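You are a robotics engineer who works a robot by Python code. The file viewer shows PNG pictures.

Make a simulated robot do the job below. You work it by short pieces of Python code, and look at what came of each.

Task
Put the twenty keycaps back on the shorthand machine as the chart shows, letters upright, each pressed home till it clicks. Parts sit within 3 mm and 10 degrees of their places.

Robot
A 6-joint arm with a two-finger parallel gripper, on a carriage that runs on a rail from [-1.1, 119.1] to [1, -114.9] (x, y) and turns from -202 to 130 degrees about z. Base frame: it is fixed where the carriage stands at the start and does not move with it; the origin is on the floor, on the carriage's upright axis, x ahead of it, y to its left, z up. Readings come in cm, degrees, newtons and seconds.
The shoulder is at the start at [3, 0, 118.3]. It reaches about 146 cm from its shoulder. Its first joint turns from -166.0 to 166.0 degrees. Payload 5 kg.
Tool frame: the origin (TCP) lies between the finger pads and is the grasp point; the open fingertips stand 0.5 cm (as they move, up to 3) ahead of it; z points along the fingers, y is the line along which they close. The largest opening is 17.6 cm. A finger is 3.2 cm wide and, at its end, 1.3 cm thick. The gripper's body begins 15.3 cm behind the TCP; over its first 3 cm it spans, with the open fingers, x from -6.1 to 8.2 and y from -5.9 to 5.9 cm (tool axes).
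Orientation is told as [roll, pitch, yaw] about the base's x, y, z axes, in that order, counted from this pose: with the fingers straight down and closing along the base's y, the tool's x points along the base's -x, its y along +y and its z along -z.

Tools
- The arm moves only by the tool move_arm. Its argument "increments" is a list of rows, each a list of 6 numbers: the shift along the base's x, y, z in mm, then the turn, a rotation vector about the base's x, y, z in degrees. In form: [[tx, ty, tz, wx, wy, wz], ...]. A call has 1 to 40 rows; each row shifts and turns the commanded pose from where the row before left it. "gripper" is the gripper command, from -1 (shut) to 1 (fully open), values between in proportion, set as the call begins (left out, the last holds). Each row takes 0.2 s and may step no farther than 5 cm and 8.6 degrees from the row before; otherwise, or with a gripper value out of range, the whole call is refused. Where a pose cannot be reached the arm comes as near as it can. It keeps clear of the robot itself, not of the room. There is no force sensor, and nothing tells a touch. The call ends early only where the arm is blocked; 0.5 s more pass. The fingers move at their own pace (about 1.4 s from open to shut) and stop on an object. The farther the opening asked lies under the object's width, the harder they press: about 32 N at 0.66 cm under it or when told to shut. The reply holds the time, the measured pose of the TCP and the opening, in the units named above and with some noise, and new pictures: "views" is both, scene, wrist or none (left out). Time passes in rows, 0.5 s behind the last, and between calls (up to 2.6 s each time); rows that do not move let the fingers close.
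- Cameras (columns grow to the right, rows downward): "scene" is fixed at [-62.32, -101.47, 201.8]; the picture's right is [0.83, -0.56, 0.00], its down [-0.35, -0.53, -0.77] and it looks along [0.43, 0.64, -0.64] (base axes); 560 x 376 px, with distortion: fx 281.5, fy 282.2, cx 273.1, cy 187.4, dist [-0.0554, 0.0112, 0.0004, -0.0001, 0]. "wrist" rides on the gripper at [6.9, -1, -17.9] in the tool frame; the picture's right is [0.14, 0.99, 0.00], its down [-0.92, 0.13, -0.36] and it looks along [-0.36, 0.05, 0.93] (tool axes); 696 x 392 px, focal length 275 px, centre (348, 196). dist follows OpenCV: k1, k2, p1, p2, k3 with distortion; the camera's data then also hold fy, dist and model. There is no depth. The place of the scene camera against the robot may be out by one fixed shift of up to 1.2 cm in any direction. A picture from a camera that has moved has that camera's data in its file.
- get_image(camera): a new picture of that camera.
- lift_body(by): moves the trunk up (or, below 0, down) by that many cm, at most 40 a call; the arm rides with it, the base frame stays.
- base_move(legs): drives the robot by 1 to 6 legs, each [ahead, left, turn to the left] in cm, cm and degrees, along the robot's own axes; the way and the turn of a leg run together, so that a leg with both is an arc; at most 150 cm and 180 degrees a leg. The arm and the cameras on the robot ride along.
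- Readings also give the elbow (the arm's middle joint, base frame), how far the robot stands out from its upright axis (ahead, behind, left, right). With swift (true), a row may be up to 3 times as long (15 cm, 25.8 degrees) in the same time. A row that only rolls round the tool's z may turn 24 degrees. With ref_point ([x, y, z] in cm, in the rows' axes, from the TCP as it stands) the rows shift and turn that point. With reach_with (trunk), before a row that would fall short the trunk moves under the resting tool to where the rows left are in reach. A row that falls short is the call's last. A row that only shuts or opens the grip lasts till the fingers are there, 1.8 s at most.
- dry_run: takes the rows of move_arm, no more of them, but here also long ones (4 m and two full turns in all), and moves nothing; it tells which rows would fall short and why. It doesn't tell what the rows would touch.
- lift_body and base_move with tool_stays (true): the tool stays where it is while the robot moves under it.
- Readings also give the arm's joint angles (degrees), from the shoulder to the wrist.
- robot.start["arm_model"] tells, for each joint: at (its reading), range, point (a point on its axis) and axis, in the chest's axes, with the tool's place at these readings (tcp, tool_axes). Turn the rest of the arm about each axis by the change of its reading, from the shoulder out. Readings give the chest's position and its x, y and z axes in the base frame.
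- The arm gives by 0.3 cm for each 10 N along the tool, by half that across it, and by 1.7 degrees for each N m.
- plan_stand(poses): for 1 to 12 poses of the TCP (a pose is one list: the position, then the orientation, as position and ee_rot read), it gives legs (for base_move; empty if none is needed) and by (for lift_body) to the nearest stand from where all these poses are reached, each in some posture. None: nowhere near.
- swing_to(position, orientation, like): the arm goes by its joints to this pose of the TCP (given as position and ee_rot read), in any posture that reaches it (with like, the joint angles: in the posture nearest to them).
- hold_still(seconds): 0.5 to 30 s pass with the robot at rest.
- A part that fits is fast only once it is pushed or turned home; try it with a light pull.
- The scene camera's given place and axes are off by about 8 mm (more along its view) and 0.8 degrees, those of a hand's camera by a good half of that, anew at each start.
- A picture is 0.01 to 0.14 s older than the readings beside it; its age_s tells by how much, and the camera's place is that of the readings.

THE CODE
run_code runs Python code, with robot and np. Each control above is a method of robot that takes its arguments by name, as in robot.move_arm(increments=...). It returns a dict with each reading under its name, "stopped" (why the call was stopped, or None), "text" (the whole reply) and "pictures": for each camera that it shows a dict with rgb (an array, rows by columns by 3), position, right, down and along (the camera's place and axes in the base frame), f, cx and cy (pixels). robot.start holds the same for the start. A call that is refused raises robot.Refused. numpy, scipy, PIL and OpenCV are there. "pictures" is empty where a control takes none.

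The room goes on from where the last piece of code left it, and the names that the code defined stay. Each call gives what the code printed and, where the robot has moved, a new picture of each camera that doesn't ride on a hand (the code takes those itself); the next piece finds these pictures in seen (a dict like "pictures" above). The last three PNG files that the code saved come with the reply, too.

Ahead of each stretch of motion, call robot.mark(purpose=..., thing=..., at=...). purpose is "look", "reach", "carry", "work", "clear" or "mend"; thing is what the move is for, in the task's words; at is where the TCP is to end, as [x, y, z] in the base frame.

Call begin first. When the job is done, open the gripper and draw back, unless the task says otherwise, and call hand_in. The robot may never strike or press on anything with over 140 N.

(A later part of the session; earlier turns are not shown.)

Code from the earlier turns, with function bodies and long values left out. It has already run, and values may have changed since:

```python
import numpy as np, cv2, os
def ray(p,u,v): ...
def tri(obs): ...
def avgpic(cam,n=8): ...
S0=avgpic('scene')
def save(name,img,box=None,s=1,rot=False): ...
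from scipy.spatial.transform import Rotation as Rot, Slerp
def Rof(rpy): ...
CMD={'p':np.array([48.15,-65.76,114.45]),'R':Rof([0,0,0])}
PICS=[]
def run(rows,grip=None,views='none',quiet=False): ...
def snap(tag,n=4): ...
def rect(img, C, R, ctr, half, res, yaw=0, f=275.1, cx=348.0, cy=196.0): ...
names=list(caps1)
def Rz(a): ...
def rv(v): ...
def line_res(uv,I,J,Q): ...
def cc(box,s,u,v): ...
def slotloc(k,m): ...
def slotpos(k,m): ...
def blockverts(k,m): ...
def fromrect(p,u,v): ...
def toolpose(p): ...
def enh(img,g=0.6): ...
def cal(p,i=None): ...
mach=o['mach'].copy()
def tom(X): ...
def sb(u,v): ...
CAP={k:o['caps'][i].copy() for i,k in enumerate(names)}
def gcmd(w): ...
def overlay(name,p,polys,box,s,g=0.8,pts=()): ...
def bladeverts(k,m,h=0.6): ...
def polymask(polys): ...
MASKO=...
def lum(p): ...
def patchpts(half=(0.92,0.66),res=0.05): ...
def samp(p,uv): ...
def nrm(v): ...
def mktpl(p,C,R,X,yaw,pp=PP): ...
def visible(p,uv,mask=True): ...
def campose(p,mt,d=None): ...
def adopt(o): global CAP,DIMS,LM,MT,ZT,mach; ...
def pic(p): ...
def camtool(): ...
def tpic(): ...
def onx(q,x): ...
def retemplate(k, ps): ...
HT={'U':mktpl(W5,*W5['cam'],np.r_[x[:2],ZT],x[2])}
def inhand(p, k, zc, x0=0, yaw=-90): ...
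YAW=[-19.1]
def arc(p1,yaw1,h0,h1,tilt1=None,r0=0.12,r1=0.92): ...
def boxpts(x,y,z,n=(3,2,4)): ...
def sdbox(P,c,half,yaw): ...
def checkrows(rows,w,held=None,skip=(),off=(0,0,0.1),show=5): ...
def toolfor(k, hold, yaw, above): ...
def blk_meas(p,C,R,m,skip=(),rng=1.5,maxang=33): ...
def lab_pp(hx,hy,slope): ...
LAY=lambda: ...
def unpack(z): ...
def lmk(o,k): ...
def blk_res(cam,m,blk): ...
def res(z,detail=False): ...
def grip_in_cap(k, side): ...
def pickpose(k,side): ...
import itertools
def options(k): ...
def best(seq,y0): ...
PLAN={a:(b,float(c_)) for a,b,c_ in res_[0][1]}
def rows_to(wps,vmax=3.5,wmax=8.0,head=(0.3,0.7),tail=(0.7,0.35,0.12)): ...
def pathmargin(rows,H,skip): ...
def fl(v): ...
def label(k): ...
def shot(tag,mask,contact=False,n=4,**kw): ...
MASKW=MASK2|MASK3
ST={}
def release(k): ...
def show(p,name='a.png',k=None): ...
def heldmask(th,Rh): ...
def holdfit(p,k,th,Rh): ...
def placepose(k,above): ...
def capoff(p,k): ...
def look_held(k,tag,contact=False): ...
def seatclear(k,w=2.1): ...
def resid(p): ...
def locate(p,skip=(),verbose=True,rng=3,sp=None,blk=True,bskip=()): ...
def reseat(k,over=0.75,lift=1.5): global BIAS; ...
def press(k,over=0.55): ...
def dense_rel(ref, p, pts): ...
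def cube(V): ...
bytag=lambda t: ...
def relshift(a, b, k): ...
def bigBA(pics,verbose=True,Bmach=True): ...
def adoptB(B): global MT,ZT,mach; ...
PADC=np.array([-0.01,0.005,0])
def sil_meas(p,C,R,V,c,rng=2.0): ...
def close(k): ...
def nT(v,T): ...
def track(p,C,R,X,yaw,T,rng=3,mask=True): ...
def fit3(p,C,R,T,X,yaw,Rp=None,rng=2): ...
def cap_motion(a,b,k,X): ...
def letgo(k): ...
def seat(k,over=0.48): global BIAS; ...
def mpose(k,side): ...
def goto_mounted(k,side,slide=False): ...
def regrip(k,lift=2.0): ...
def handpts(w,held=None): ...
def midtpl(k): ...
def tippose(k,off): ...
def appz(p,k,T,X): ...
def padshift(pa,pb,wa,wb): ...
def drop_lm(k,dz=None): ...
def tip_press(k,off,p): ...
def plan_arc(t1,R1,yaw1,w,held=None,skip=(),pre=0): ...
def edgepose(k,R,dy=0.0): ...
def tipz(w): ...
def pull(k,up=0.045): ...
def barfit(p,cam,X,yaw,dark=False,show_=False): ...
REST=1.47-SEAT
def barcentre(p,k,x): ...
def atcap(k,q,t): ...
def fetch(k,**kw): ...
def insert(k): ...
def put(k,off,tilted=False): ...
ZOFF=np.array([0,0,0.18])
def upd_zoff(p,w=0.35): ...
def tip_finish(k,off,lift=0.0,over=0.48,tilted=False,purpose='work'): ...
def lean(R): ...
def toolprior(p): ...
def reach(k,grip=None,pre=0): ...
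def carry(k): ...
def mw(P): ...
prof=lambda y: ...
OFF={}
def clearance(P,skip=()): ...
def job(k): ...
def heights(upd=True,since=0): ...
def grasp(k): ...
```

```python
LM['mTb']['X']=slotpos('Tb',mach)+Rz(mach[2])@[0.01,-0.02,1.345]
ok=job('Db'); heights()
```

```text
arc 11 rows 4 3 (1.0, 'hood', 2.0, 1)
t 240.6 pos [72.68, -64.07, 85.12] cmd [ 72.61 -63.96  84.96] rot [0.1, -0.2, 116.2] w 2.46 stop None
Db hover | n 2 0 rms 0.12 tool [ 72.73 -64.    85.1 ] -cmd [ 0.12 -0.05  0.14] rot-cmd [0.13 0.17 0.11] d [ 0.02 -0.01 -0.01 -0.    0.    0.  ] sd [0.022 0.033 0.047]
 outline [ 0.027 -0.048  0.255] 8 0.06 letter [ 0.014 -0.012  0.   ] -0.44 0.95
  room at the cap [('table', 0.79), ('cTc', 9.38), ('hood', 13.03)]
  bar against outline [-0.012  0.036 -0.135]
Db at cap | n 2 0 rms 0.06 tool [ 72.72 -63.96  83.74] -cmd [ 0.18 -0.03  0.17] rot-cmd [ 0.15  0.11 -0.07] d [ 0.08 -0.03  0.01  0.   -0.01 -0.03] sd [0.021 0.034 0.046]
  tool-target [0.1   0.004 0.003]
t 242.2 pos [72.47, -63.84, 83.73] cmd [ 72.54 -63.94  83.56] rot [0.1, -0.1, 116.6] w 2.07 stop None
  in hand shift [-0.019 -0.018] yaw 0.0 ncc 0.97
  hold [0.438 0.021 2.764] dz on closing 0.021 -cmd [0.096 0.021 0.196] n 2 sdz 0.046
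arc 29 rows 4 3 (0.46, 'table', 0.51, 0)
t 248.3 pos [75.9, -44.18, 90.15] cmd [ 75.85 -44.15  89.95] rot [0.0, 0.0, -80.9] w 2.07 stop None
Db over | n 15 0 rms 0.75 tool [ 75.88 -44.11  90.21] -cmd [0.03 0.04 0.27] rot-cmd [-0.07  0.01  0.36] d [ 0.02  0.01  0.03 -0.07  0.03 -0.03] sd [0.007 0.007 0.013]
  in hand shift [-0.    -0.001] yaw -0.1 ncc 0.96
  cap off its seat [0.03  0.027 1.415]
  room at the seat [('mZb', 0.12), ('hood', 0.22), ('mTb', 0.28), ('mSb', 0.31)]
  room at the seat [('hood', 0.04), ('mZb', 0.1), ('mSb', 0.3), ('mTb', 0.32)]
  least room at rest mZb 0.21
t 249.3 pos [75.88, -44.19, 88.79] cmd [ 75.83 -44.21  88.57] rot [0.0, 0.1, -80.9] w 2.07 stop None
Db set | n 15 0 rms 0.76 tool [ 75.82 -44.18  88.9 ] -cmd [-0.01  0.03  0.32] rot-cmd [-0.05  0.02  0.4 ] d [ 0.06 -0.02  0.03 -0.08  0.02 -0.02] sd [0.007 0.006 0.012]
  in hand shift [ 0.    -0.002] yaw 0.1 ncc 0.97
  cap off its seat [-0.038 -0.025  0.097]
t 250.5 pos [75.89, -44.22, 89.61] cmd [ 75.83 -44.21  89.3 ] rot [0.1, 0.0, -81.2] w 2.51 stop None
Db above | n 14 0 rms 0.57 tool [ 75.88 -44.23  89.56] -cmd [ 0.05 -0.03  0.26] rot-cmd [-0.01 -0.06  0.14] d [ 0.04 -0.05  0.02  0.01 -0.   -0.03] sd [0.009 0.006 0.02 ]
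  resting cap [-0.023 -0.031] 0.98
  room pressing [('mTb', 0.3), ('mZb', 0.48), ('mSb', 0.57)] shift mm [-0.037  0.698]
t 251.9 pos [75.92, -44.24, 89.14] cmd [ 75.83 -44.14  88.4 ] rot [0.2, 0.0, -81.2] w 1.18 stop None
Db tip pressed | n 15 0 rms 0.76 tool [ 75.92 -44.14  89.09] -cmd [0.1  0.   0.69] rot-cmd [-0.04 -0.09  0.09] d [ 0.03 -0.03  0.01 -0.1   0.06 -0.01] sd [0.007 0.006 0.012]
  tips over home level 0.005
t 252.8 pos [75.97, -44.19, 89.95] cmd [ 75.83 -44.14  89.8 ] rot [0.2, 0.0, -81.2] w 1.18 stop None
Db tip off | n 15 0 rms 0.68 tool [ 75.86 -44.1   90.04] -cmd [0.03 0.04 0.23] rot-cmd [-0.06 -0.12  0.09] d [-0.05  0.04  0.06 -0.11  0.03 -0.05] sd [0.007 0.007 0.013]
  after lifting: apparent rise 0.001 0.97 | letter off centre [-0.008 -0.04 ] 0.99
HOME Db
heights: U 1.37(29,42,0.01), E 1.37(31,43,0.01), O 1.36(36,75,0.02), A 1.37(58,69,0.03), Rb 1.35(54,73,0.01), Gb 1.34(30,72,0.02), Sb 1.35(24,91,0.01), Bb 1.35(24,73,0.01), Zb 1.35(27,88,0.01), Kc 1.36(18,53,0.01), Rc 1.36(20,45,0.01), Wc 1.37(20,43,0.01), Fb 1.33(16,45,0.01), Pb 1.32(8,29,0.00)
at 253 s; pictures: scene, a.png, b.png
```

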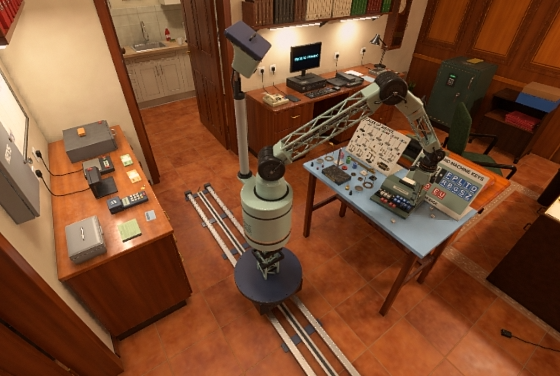

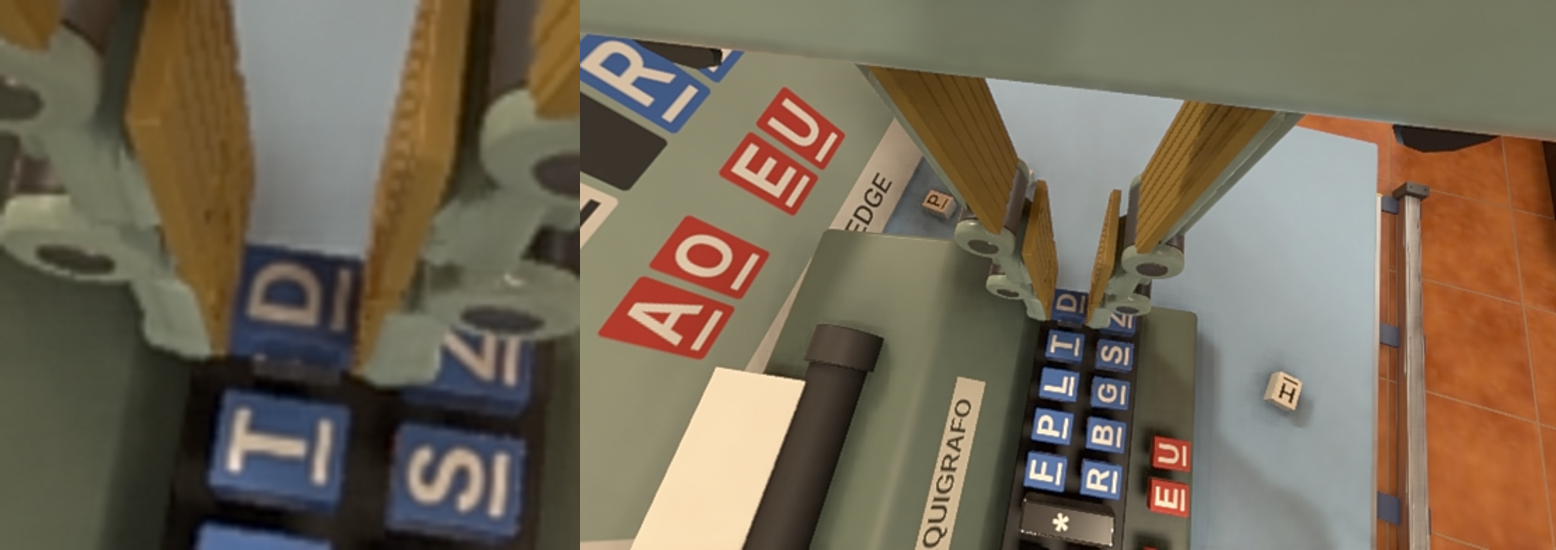

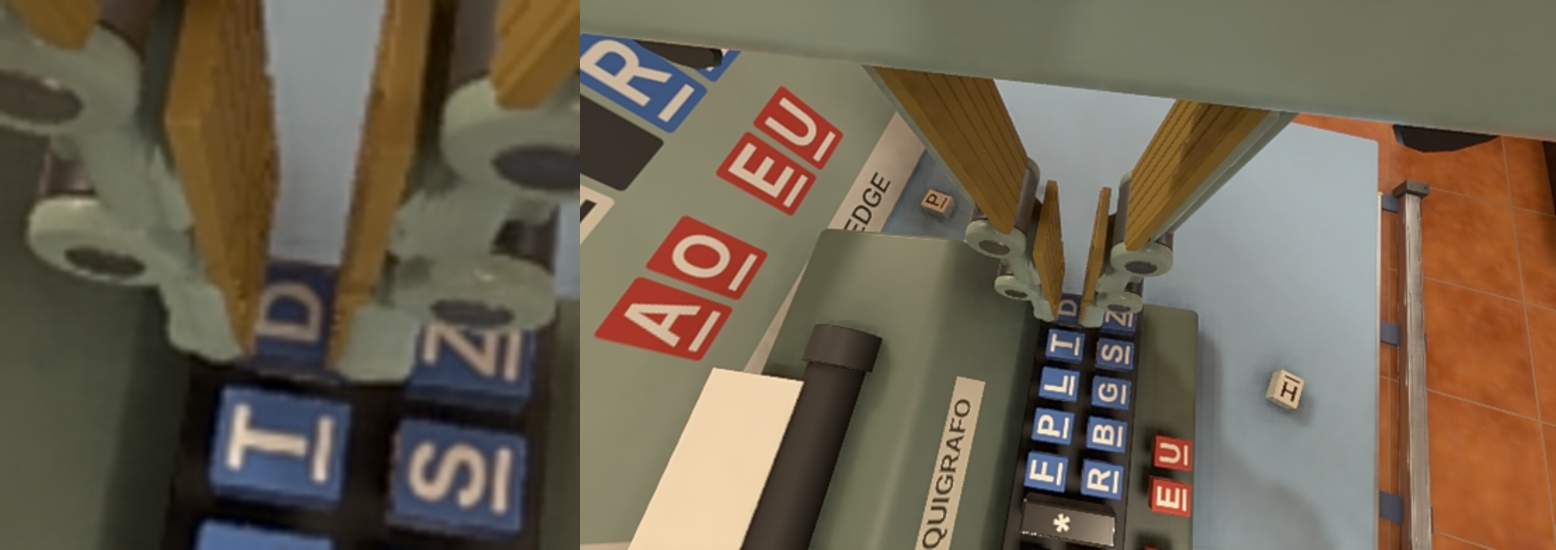

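```python
_cl2=clearance
def clearance(P,skip=()):
    d=_cl2(P,skip); M=(P-[mach[0],mach[1],0])@Rz(mach[2])
    d['roller2']=sdbox(M,np.array([15,-2,92]),np.array([5.5,7.5,3.5]),0).min()
    d['plate name']=sdbox((M-[5.9,-1.15,88.1])@rv([0,-35,0]),np.zeros(3),np.array([0.85,5.1,0.08]),0).min()
    return d
ZOFF[2]=0.22
ok=job('Tc'); heights()
```

```text
arc 12 rows 4 5 (0.02, 'hood', 1.02, 4)
t 255.5 pos [84.24, -55.15, 85.03] cmd [ 84.4  -55.21  84.95] rot [0.1, 0.4, -16.9] w 2.49 stop None
Tc hover | n 1 0 rms 0.03 tool [ 84.33 -55.24  85.11] -cmd [-0.07 -0.03  0.16] rot-cmd [0.23 0.28 0.18] d [ 0.   -0.02 -0.01 -0.   -0.    0.  ] sd [0.022 0.039 0.061]
 outline [-0.045 -0.001  1.312] 10 0.17 letter [0.006 0.028 0.   ] 0.15 0.92
  room at the cap [('table', 0.79), ('cPc', 2.3), ('hood', 3.97)]
  bar against outline [-0.004 -0.007  0.43 ]
Tc at cap | n 0 0 rms 0.00 tool [ 84.45 -55.2   83.77] -cmd [ 0.04 -0.02  0.23] rot-cmd [ 0.2   0.27 -0.13] d [0. 0. 0. 0. 0. 0.] sd [0.07 0.07 0.07]
  tool-target [0.091 0.006 0.038]
t 257.1 pos [84.41, -55.19, 83.79] cmd [ 84.4  -55.18  83.54] rot [0.1, 0.4, -15.5] w 2.12 stop None
  in hand shift [ 0.059 -0.065] yaw -0.1 ncc 0.92
  hold [0.412 0.028 2.78 ] dz on closing 0.000 -cmd [ 0.04  -0.016  0.228] n 0 sdz 0.070
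arc 16 rows 11 14 (0.06, 'roller2', 1.06, 6)
t 260.7 pos [73.12, -26.38, 90.15] cmd [ 73.12 -26.37  89.94] rot [0.0, 0.3, -80.9] w 2.12 stop None
Tc over | n 7 0 rms 0.43 tool [ 73.21 -26.33  90.2 ] -cmd [0.09 0.04 0.25] rot-cmd [0.26 0.09 0.37] d [ 0.08  0.03 -0.01 -0.06  0.04  0.  ] sd [0.011 0.012 0.032]
  in hand shift [0.003 0.003] yaw 0.0 ncc 0.92
  cap off its seat [0.095 0.048 1.385]
  room at the seat [('mKc', 0.14), ('mWc', 0.14), ('hood', 0.24), ('S', 0.33)]
  room at the seat [('hood', 0.05), ('mKc', 0.11), ('mWc', 0.11), ('S', 0.31)]
  least room at rest mKc 0.23
t 261.8 pos [73.06, -26.4, 88.95] cmd [ 73.03 -26.45  88.6 ] rot [0.0, 0.3, -80.9] w 2.12 stop None
Tc set | n 5 0 rms 0.35 tool [ 73.1  -26.41  88.86] -cmd [0.07 0.04 0.27] rot-cmd [0.18 0.08 0.38] d [ 0.04 -0.06 -0.08 -0.06  0.04 -0.  ] sd [0.01  0.012 0.039]
  in hand shift [-0. -0.] yaw -0.0 ncc 0.92
  cap off its seat [-0.026 -0.021  0.052]
t 263.3 pos [73.0, -26.56, 89.53] cmd [ 73.03 -26.45  89.33] rot [0.0, 0.3, -81.4] w 2.49 stop None
Tc above | n 6 0 rms 0.43 tool [ 73.12 -26.41  89.55] -cmd [0.09 0.04 0.22] rot-cmd [ 0.27 -0.03 -0.14] d [ 0.11  0.02  0.   -0.02 -0.01  0.01] sd [0.01  0.012 0.032]
  resting cap [-0.026 -0.007] 0.95
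  room pressing [('mKc', 0.48), ('mWc', 0.48), ('S', 0.61)] shift mm [0.305 0.075]
t 265.0 pos [73.07, -26.49, 89.02] cmd [ 73.07 -26.44  88.38] rot [0.0, 0.4, -81.4] w 1.21 stop None
Tc tip pressed | n 4 0 rms 0.43 tool [ 73.14 -26.4   89.05] -cmd [0.08 0.04 0.66] rot-cmd [ 0.26  0.02 -0.11] d [ 0.11  0.02  0.01 -0.08  0.04 -0.03] sd [0.011 0.012 0.043]
  tips over home level -0.039
t 265.9 pos [73.26, -26.47, 89.85] cmd [ 73.07 -26.44  89.78] rot [0.0, 0.3, -81.4] w 1.21 stop None
Tc tip off | n 6 0 rms 0.40 tool [ 73.12 -26.41  89.92] -cmd [0.06 0.03 0.14] rot-cmd [ 0.21  0.06 -0.1 ] d [ 0.   -0.   -0.01 -0.05  0.01  0.02] sd [0.01  0.012 0.032]
  after lifting: apparent rise -0.004 0.98 | letter off centre [0.16  0.006] 0.97
HOME Tc
heights: U 1.37(29,42,0.01), E 1.37(31,43,0.01), O 1.36(36,75,0.02), A 1.37(59,76,0.03), Rb 1.35(54,73,0.01), Gb 1.34(30,72,0.02), Sb 1.35(26,94,0.01), Bb 1.35(24,73,0.01), Zb 1.35(27,88,0.01), Kc 1.36(18,53,0.01), Rc 1.36(20,45,0.01), Wc 1.37(20,43,0.01), Fb 1.34(19,69,0.01), Pb 1.34(13,69,0.01), Lb 1.34(10,38,0.01), Tb 1.35(8,34,0.01)
at 266 s; pictures: scene, a.png, b.png
```

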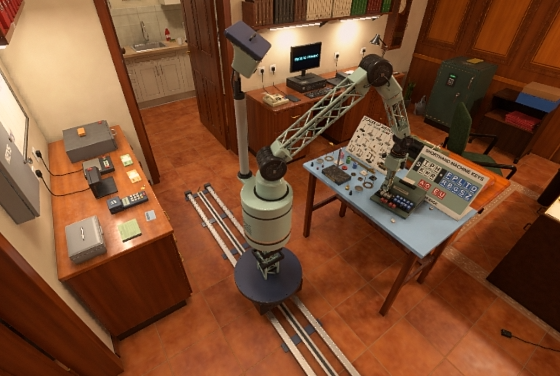

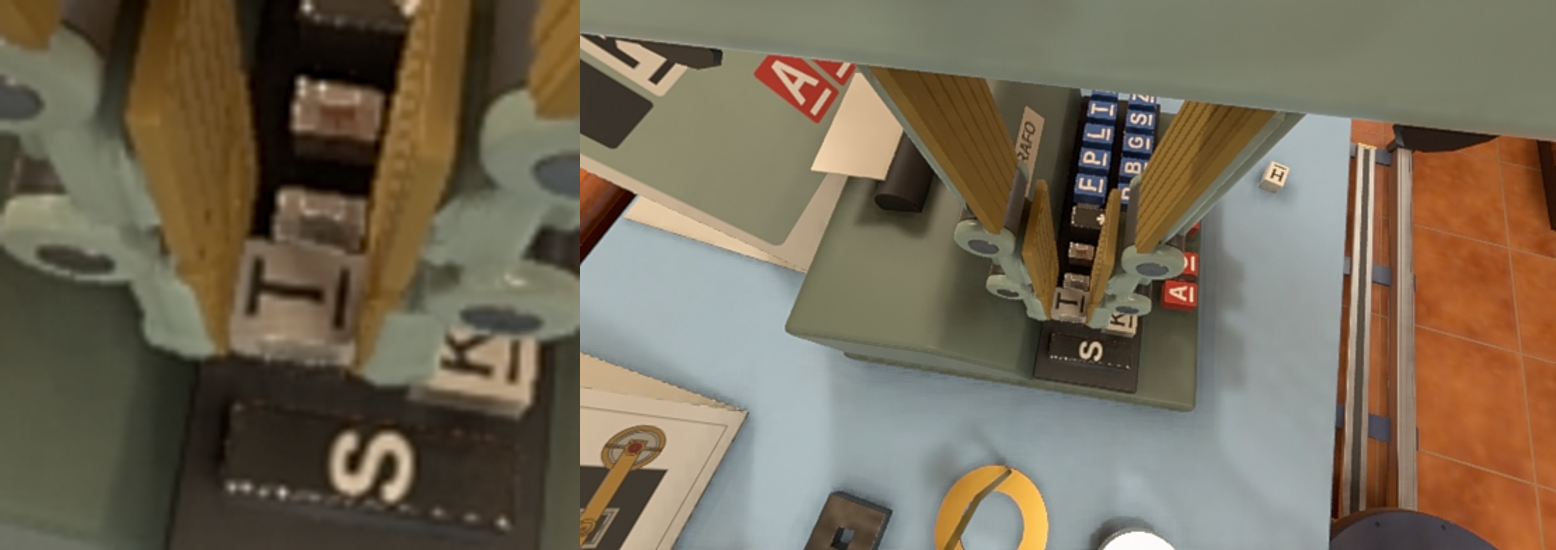

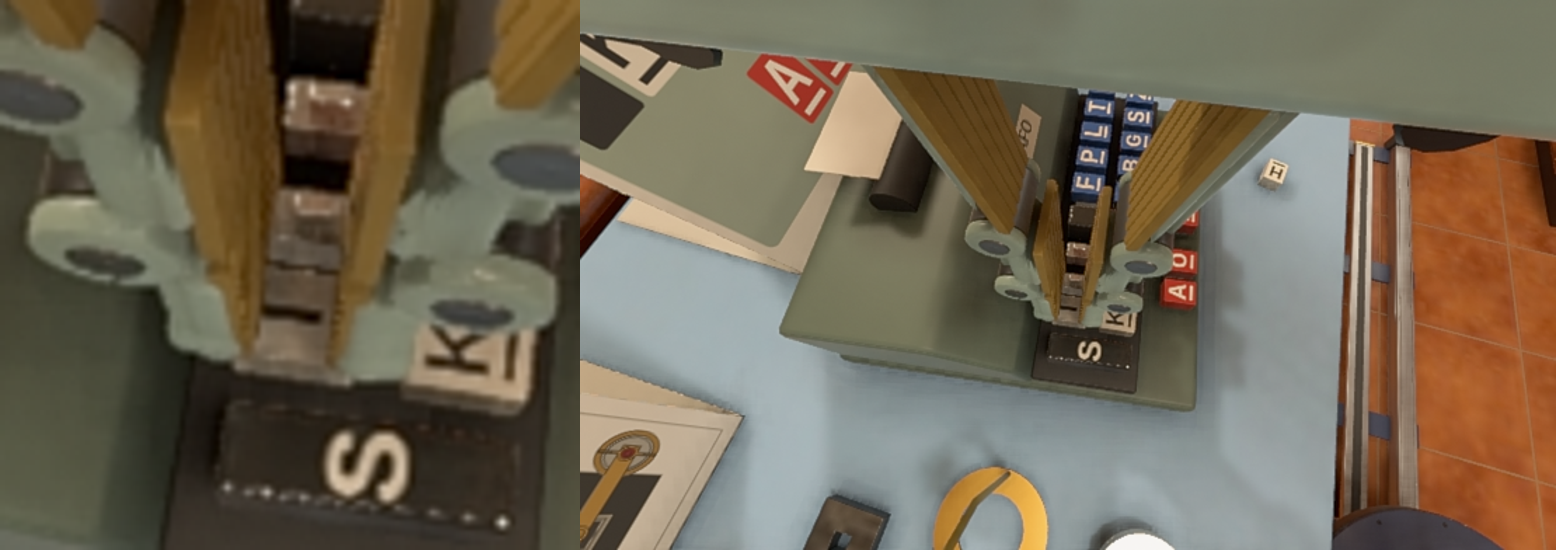

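```python
LM['mTc']['X']=slotpos('Tc',mach)+Rz(mach[2])@[0.0,0.0,1.34]
def plan_arc(t1,R1,yaw1,w,held=None,skip=(),pre=0):
    H=handpts(w,held); H=H[::3]
    tilt=Rot.from_matrix(R1@Rof([0,0,yaw1]).T).as_rotvec(degrees=True)
    cands=sorted(itertools.product((4,6,8,11,14,18),(3,5,8,11,14,18),((0.12,0.9),)),key=lambda c:c[0]+c[1])
    bestm=None
    for h0,h1,(a,b) in cands:
        rows=rows_to(arc(t1,yaw1,h0,h1,tilt,a,b)); m=pathmargin(rows,H,skip)
        if bestm is None or m[0]>bestm[0][0]: bestm=(m,rows,h0,h1)
        if m[0]>=0: break
    m,rows,h0,h1=bestm; print('arc',len(rows),'rows',h0,h1,m); assert m[0]>=-0.02 and len(rows)<=40
    tx=robot.dry_run(increments=rows)['text']; assert 'every row is in reach' in tx, tx
    return rows
ZOFF[2]=0.21
fetch('Pc'); upd_zoff(ST['held']); show(ST['pre'],'b.png')
```

```text
arc 17 rows 14 18 (0.73, 'roller2', 1.73, 8)
t 269.6 pos [89.56, -51.15, 85.14] cmd [ 89.53 -51.08  84.96] rot [-0.1, 0.2, -95.1] w 2.47 stop None
Pc hover | n 4 0 rms 0.37 tool [ 89.57 -51.14  85.23] -cmd [ 0.04 -0.06  0.27] rot-cmd [0.26 0.12 0.14] d [-0.01 -0.02  0.04  0.01  0.01  0.04] sd [0.039 0.023 0.049]
 outline [ 0.017 -0.012  1.321] 10 0.17 letter [0.012 0.042 0.   ] -0.06 0.87
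  room at the cap [('table', 0.79), ('chart', 1.01), ('roller2', 3.54)]
  bar against outline [-0.031  0.025 -0.05 ]
Pc at cap | n 3 0 rms 0.25 tool [ 89.52 -51.01  83.75] -cmd [0.01 0.02 0.25] rot-cmd [ 0.19  0.11 -0.14] d [ 0.05 -0.05 -0.04 -0.   -0.02  0.02] sd [0.042 0.023 0.049]
  tool-target [-0.012  0.059  0.013]
t 271.3 pos [89.53, -50.97, 83.74] cmd [ 89.5  -51.03  83.5 ] rot [-0.1, 0.2, -94.0] w 2.09 stop None
  in hand shift [-0.003 -0.001] yaw 0.1 ncc 0.96
  hold [0.33  0.02  2.745] dz on closing -0.009 -cmd [0.017 0.03  0.244] n 3 sdz 0.049
arc 17 rows 18 18 (0.53, 'table', 0.48, 0)
t 275.2 pos [73.58, -28.67, 90.2] cmd [ 73.45 -28.5   89.92] rot [0.1, -0.1, -81.1] w 2.09 stop None
Pc over | n 11 0 rms 0.37 tool [ 73.49 -28.55  90.08] -cmd [ 0.04 -0.05  0.16] rot-cmd [-0.08 -0.08  0.15] d [ 0.02  0.01 -0.07 -0.03  0.08 -0.03] sd [0.009 0.009 0.027]
  in hand shift [ 0.    -0.002] yaw 0.0 ncc 0.95
  cap off its seat [ 0.035 -0.062  1.299]
  room at the seat [('mRc', 0.1), ('mWc', 0.1), ('mTc', 0.17), ('mKc', 0.2)]
  room at the seat [('hood', 0.04), ('mRc', 0.08), ('mWc', 0.08), ('mKc', 0.19)]
at 275 s; pictures: scene, a.png, b.png
```

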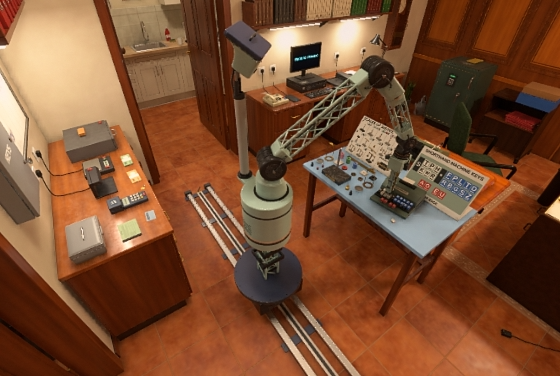

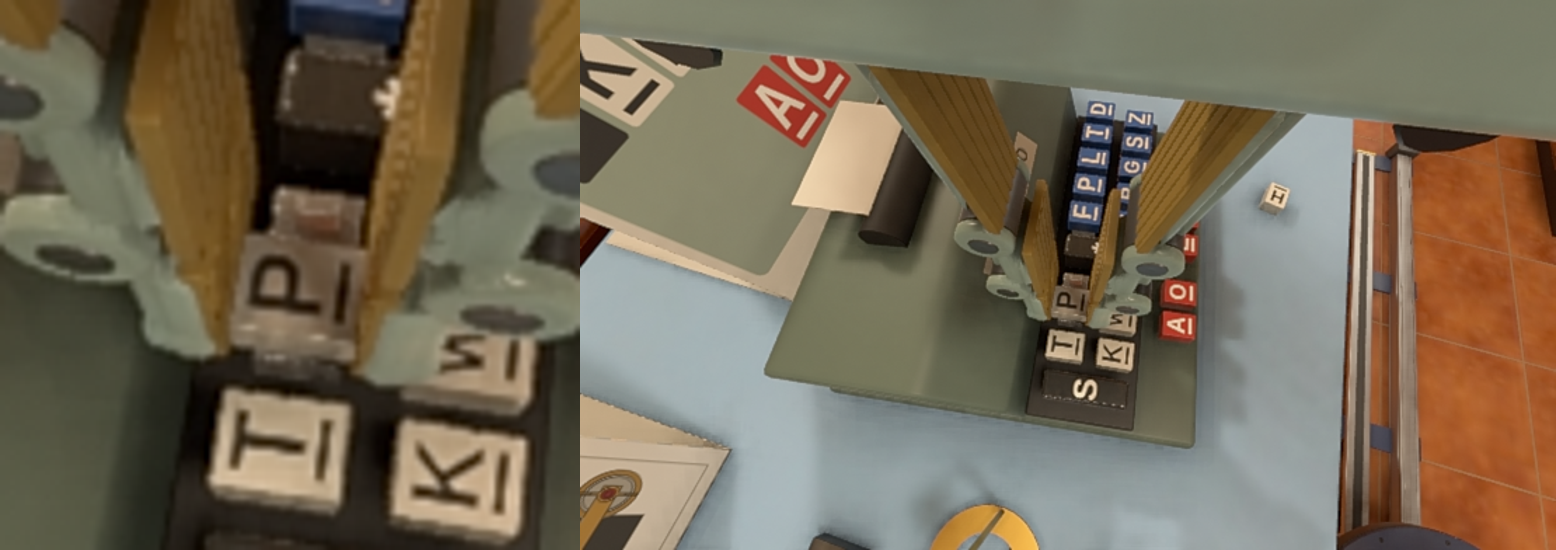

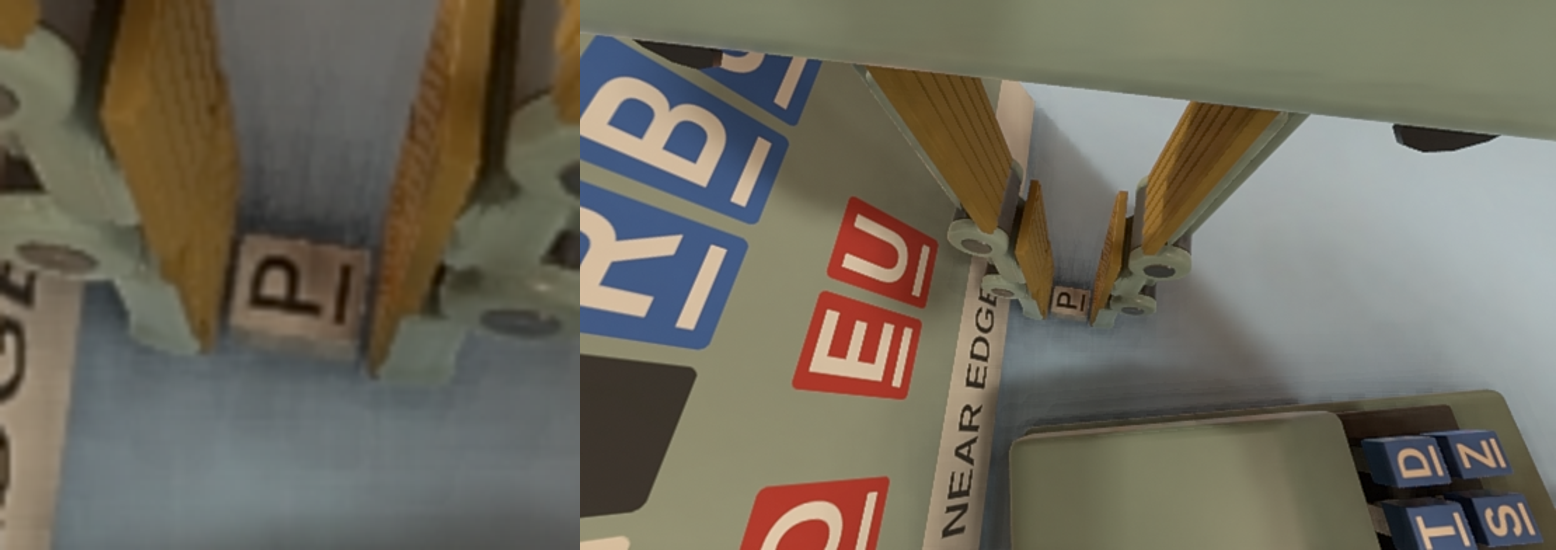

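```python
ok=put('Pc',OFF['Pc'])
if ok: ok=job('Hc')
heights()
```

```text
t 276.3 pos [73.55, -28.62, 88.88] cmd [ 73.41 -28.47  88.66] rot [0.0, -0.1, -81.1] w 2.09 stop None
Pc set | n 9 0 rms 0.27 tool [ 73.47 -28.48  88.86] -cmd [ 0.06 -0.01  0.2 ] rot-cmd [-0.1   0.01  0.15] d [-0.02  0.03 -0.1  -0.04  0.04  0.01] sd [0.008 0.009 0.03 ]
  in hand shift [0.    0.001] yaw -0.0 ncc 0.95
  cap off its seat [0.017 0.016 0.082]
t 277.4 pos [73.43, -28.51, 89.61] cmd [ 73.41 -28.47  89.39] rot [0.1, -0.1, -81.1] w 2.49 stop None
Pc above | n 11 0 rms 0.29 tool [ 73.45 -28.48  89.63] -cmd [ 0.03 -0.01  0.24] rot-cmd [-0.19 -0.11  0.15] d [ 0.05  0.01  0.05 -0.05  0.09 -0.06] sd [0.009 0.009 0.026]
  resting cap [0.01 0.01] 0.97
  room pressing [('mTc', 0.3), ('mRc', 0.48), ('mWc', 0.48)] shift mm [ 0.443 -1.352]
t 279.0 pos [73.48, -28.67, 89.02] cmd [ 73.46 -28.61  88.39] rot [0.1, 0.0, -81.1] w 1.21 stop None
Pc tip pressed | n 8 0 rms 0.24 tool [ 73.47 -28.63  89.05] -cmd [ 0.01 -0.03  0.66] rot-cmd [-0.05 -0.04  0.19] d [ 0.04  0.   -0.01 -0.02  0.    0.02] sd [0.009 0.009 0.033]
  tips over home level -0.033
t 279.8 pos [73.49, -28.7, 90.02] cmd [ 73.46 -28.61  89.79] rot [0.2, -0.1, -81.1] w 1.21 stop None
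Pc tip off | n 9 0 rms 0.32 tool [ 73.48 -28.64  89.98] -cmd [ 0.02 -0.03  0.19] rot-cmd [-0.11 -0.11  0.17] d [ 0.06 -0.04 -0.02 -0.02  0.01 -0.03] sd [0.009 0.009 0.028]
  after lifting: apparent rise 0.018 0.99 | letter off centre [-0.001 -0.002] 0.96
HOME Pc
arc 13 rows 4 3 (0.64, 'plate name', 1.64, 1)
t 282.9 pos [60.63, -44.25, 85.1] cmd [ 60.59 -44.17  84.96] rot [-0.1, 0.2, -11.3] w 2.49 stop None
Hc hover | n 8 0 rms 0.28 tool [ 60.62 -44.25  85.15] -cmd [ 0.03 -0.08  0.2 ] rot-cmd [-0.05  0.28  0.06] d [ 0.04  0.02 -0.   -0.01  0.02 -0.03] sd [0.033 0.027 0.041]
 outline [-0.006  0.02   0.245] 10 0.12 letter [0.006 0.02  0.   ] -0.04 0.95
  room at the cap [('table', 0.79), ('base', 3.69), ('mU', 4.16)]
  bar against outline [0.019 0.003 0.167]
Hc at cap | n 7 0 rms 0.28 tool [ 60.58 -44.05  83.86] -cmd [-0.    0.03  0.33] rot-cmd [-0.1   0.25  0.16] d [-0.01  0.09  0.02  0.    0.01 -0.  ] sd [0.033 0.028 0.041]
  tool-target [-0.025  0.088  0.127]
t 284.3 pos [60.71, -44.21, 83.85] cmd [ 60.58 -44.08  83.53] rot [-0.2, 0.2, -10.7] w 2.09 stop None
  in hand shift [ 0.088 -0.018] yaw 0.1 ncc 0.96
  hold [0.35  0.023 2.857] dz on closing -0.011 -cmd [0.006 0.024 0.319] n 7 sdz 0.040
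arc 13 rows 4 3 (0.06, 'mU', 1.06, 4)
t 287.4 pos [73.86, -30.8, 90.23] cmd [ 73.79 -30.74  90.03] rot [0.2, -0.1, -81.4] w 2.09 stop None
Hc over | n 11 0 rms 0.21 tool [ 73.84 -30.69  90.24] -cmd [0.05 0.06 0.21] rot-cmd [-0.12 -0.12 -0.04] d [ 0.01  0.    0.02  0.01  0.01 -0.02] sd [0.009 0.009 0.024]
  in hand shift [0.002 0.   ] yaw -0.1 ncc 0.94
  cap off its seat [0.064 0.04  1.351]
  room at the seat [('mPc', 0.2), ('mRc', 0.22), ('hood', 0.25), ('star', 0.25)]
  room at the seat [('hood', 0.08), ('mRc', 0.19), ('star', 0.23), ('mPc', 0.25)]
  least room at rest mPc 0.2
t 288.5 pos [73.96, -30.75, 89.03] cmd [ 73.74 -30.82  88.72] rot [0.2, 0.0, -81.4] w 2.09 stop None
Hc set | n 11 0 rms 0.13 tool [ 73.82 -30.77  88.98] -cmd [0.08 0.04 0.26] rot-cmd [ 0.   -0.11 -0.01] d [-0.04 -0.04 -0.07  0.01  0.01  0.03] sd [0.009 0.008 0.025]
  in hand shift [-0.001  0.   ] yaw -0.2 ncc 0.95
  cap off its seat [ 0.031 -0.034  0.088]
t 290.0 pos [73.74, -30.88, 89.61] cmd [ 73.74 -30.82  89.45] rot [0.2, -0.1, -81.4] w 2.48 stop None
Hc above | n 11 0 rms 0.16 tool [ 73.78 -30.83  89.64] -cmd [ 0.04 -0.01  0.19] rot-cmd [-0.1  -0.15 -0.01] d [ 0.04 -0.02  0.02  0.01  0.   -0.01] sd [0.008 0.008 0.022]
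  resting cap [ 0.02  -0.033] 0.95
  room pressing [('mPc', 0.3), ('mRc', 0.48), ('star', 0.52)] shift mm [ 0.528 -0.12 ]
t 291.3 pos [73.79, -30.77, 89.14] cmd [ 73.79 -30.83  88.39] rot [0.2, 0.0, -81.4] w 1.2 stop None
Hc tip pressed | n 9 0 rms 0.15 tool [ 73.85 -30.8   89.09] -cmd [0.06 0.03 0.7 ] rot-cmd [-0.01 -0.18  0.01] d [-0.01 -0.06 -0.03  0.02  0.01 -0.  ] sd [0.01  0.009 0.028]
  tips over home level 0.008
t 292.3 pos [73.79, -30.72, 90.07] cmd [ 73.79 -30.83  89.79] rot [0.2, -0.1, -81.4] w 1.2 stop None
Hc tip off | n 9 0 rms 0.20 tool [ 73.81 -30.79  90.08] -cmd [0.02 0.04 0.28] rot-cmd [-0.11 -0.2  -0.  ] d [ 0.03 -0.05  0.05  0.    0.01  0.02] sd [0.01  0.009 0.027]
  after lifting: apparent rise -0.021 0.96 | letter off centre [-0.013 -0.011] 0.96
HOME Hc
heights: U 1.37(29,42,0.01), E 1.37(31,43,0.01), O 1.36(45,77,0.02), A 1.37(72,76,0.03), Rb 1.35(54,73,0.01), Gb 1.34(30,72,0.02), Sb 1.35(29,94,0.01), Bb 1.35(24,73,0.01), Zb 1.35(32,91,0.01), Kc 1.36(31,66,0.01), Rc 1.36(23,59,0.01), Wc 1.36(28,64,0.01), Fb 1.34(23,69,0.01), Pb 1.34(19,69,0.01), Lb 1.35(18,38,0.01), Tb 1.35(19,67,0.01), Db 1.34(12,76,0.01), Tc 1.35(13,63,0.01), Pc 1.35(6,59,0.01)
at 292 s; pictures: scene, a.png, b.png
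```

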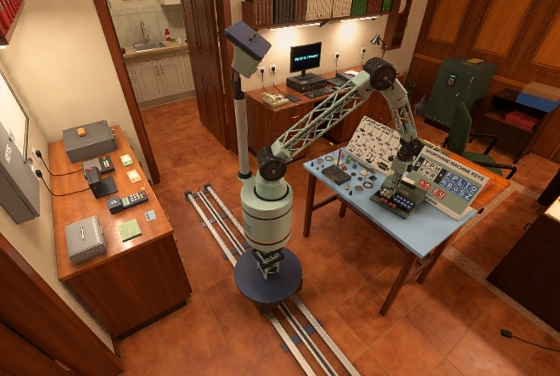

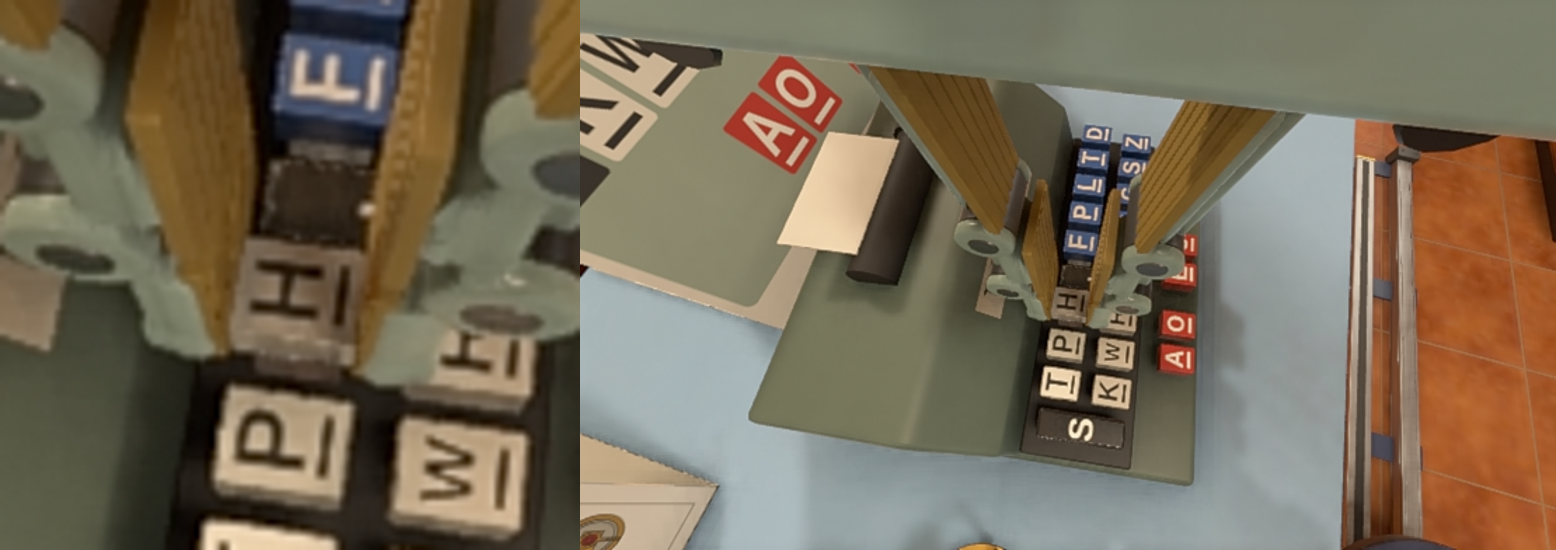

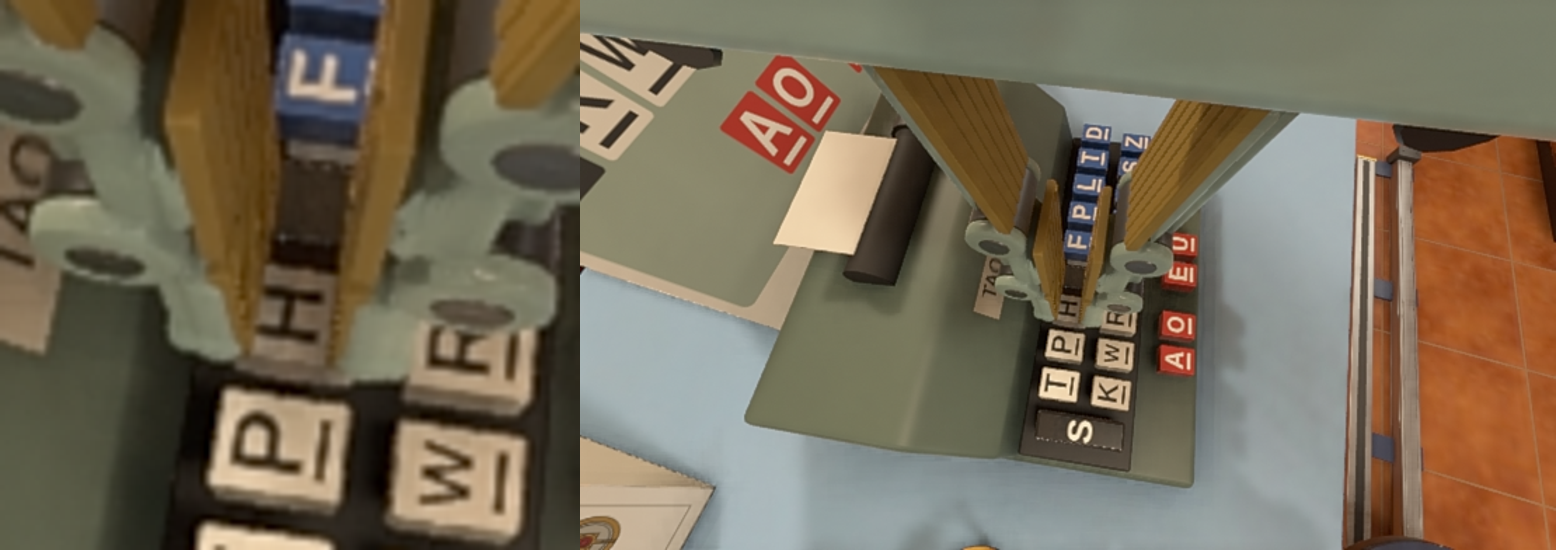

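```python
n0=len(PICS); end=np.array([61.5,-35,97.])
robot.mark(purpose='clear',thing='shorthand machine',at=fl(end))
R=CMD['R'].copy(); p0=CMD['p'].copy()
rows=rows_to([(p0+[0,0,2],R),(p0+[-1.2,-0.4,4.3],R),(p0+[-3.5,-1.2,5.7],Rof([0,0,YAW[0]+8]))],head=(0.5,),tail=(0.7,)); checkrows(rows,1.23,off=ZOFF); run(rows)
rows=rows_to([(end,Rof([0,0,mach[2]]))],head=(0.7,)); checkrows(rows,17.6,off=ZOFF); run(rows,grip=1); YAW[0]=mach[2]
F=snap('final',8); F['mask']=MASKO; F['contact']=False; locate(F,blk=False)
print(sorted(F['obs']))
for k in names:
    L=LM['m'+k]; X=L['X']; X1,y,ncc=fit3(F,*F['cam'],HT[k],X,mach[2]); v=Rz(-mach[2])@(X1-X); r_=Rz(-mach[2])@(X-F['cam'][0])
    hz=X[2]-slotpos(k,mach)[2]+v[0]/r_[0]*-r_[2]
    print('%-3s top over block %.2f  off its stem %s  turn %.1f  ncc %.2f'%(k,hz,(Rz(-mach[2])@(X1-slotpos(k,mach)))[:2].round(2),y-mach[2],ncc))
save('a.png',F['rgb'],None,2,True)
save('b.png',rect(F['rgb'],*F['cam'],mw([[-1.5,-1,85.3]])[0],(6.5,12.5),0.018,mach[2]))
```

```text
4 rows; nearest [('mHc', (1.31, 0)), ('mPc', (1.34, 0)), ('hood', (1.5, 0)), ('plate name', (1.52, 0)), ('mRc', (1.82, 0))]
t 293.7 pos [70.18, -32.14, 95.65] cmd [ 70.29 -32.03  95.49] rot [0.2, 0.0, -73.2] w 1.2 stop None
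13 rows; nearest [('roller2', (0.46, 0)), ('roller', (0.99, 0)), ('hood', (2.9, 0)), ('plate name', (3.85, 0)), ('mTc', (6.8, 2))]
t 296.8 pos [61.66, -35.18, 97.32] cmd [ 61.5 -35.   97. ] rot [0.3, 0.0, 8.8] w 17.55 stop None
final | n 25 0 rms 0.28 tool [ 61.58 -35.07  97.3 ] -cmd [ 0.08 -0.07  0.3 ] rot-cmd [0.28 0.08 0.06] d [-0.02  0.01  0.05 -0.02 -0.02  0.01] sd [0.021 0.024 0.029]
['Skey', 'lab0', 'lab1', 'lab2', 'mA', 'mBb', 'mDb', 'mE', 'mFb', 'mGb', 'mHc', 'mKc', 'mLb', 'mO', 'mPb', 'mPc', 'mRb', 'mRc', 'mSb', 'mTb', 'mTc', 'mU', 'mWc', 'mZb', 'star']
Pc  top over block 1.35  off its stem [-0.  0.]  turn 1.6  ncc 0.91
Gb  top over block 1.36  off its stem [-0.02  0.01]  turn -1.4  ncc 0.94
Bb  top over block 1.36  off its stem [-0.01  0.01]  turn -0.0  ncc 0.92
Sb  top over block 1.36  off its stem [0.   0.02]  turn -2.1  ncc 0.94
Tc  top over block 1.34  off its stem [-0.01  0.01]  turn 2.0  ncc 0.92
O   top over block 1.38  off its stem [-0.   -0.03]  turn 0.3  ncc 0.94
E   top over block 1.36  off its stem [ 0.   -0.05]  turn 0.3  ncc 0.93
A   top over block 1.37  off its stem [-0.01 -0.01]  turn 0.3  ncc 0.94
Tb  top over block 1.35  off its stem [-0.  0.]  turn -0.8  ncc 0.93
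Rb  top over block 1.36  off its stem [0.01 0.01]  turn -0.2  ncc 0.96
Db  top over block 1.35  off its stem [ 0.01 -0.03]  turn -1.3  ncc 0.96
Kc  top over block 1.36  off its stem [-0.01  0.01]  turn -1.7  ncc 0.91
Fb  top over block 1.35  off its stem [-0.   -0.01]  turn -0.6  ncc 0.91
Rc  top over block 1.34  off its stem [-0.01 -0.01]  turn 0.6  ncc 0.93
Zb  top over block 1.36  off its stem [ 0.02 -0.05]  turn 0.7  ncc 0.95
Pb  top over block 1.36  off its stem [ 0.01 -0.02]  turn 0.8  ncc 0.94
Wc  top over block 1.36  off its stem [-0.   -0.01]  turn -0.8  ncc 0.89
Lb  top over block 1.35  off its stem [-0.   -0.01]  turn 2.0  ncc 0.95
Hc  top over block 1.37  off its stem [ 0.01 -0.  ]  turn 0.6  ncc 0.92
U   top over block 1.37  off its stem [ 0.01 -0.04]  turn -0.9  ncc 0.96
at 297 s; pictures: scene, a.png, b.png
```

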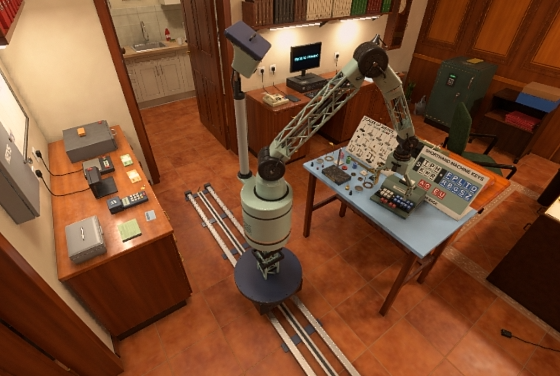

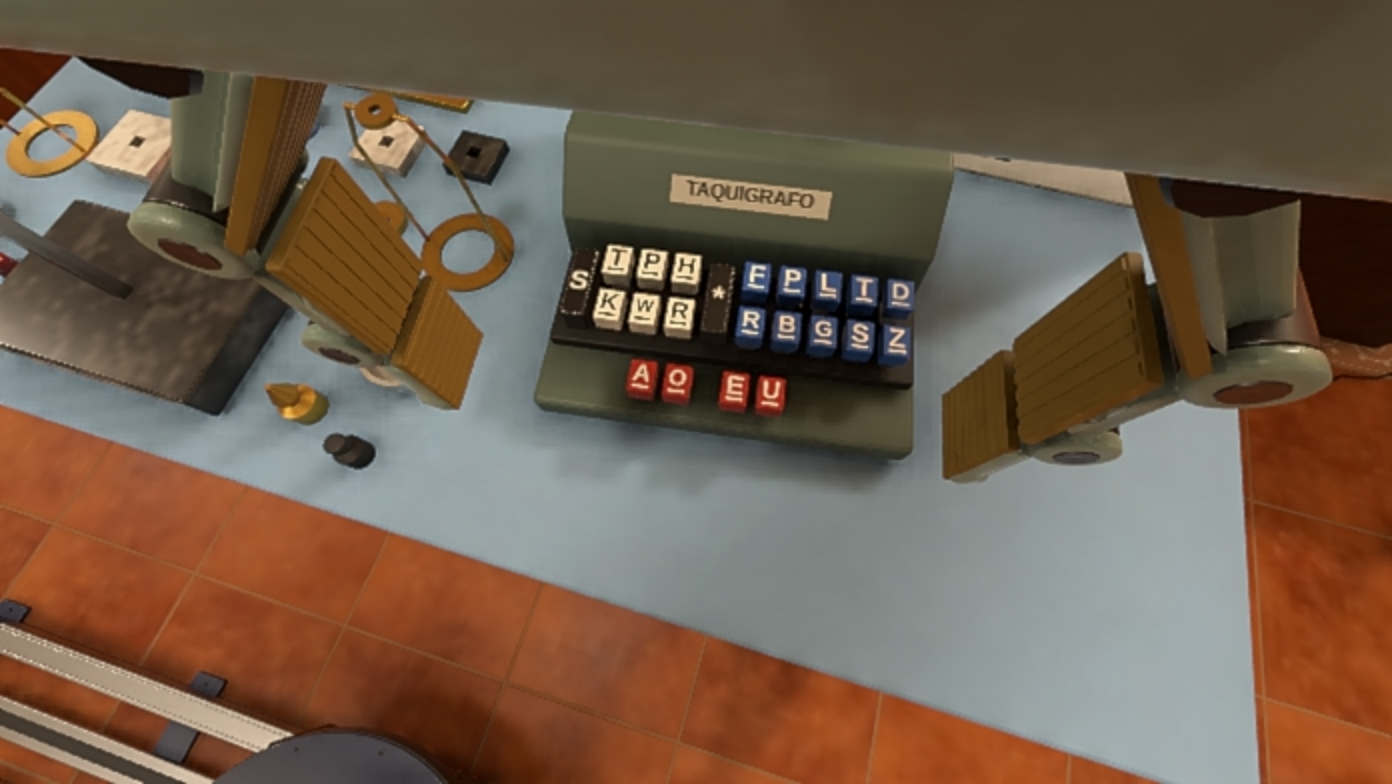

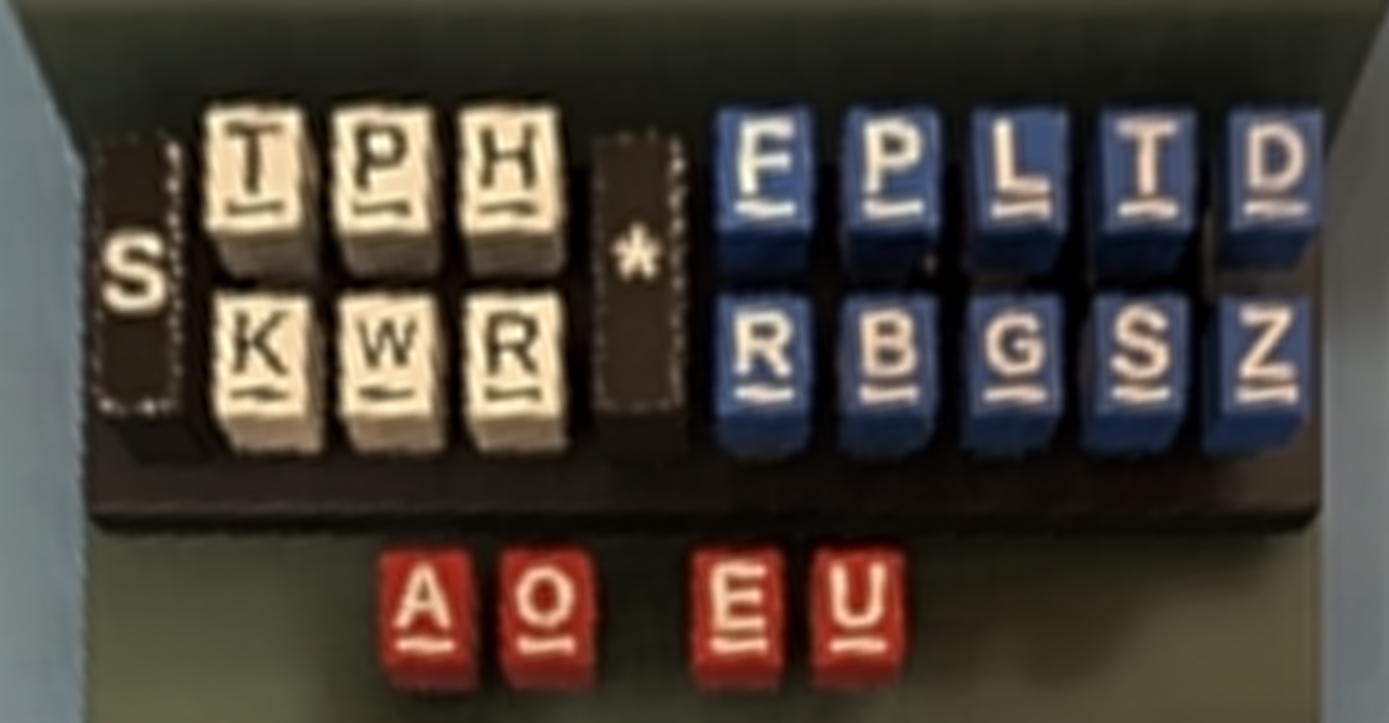

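```python
S9=avgpic('scene',6)
a=S0['rgb'][110:270,295:505]; b=S9['rgb'][110:270,295:505]
save('a.png',np.vstack([np.hstack([a,b]),np.hstack([np.clip(4*np.abs(a-b),0,255),np.zeros_like(a)])]),None,3.5)
```

```text
position [0. 0. 0.]
right [0. 0. 0.]
down [0. 0. 0.]
along [0. 0. 0.]
at 297 s; pictures: a.png
```

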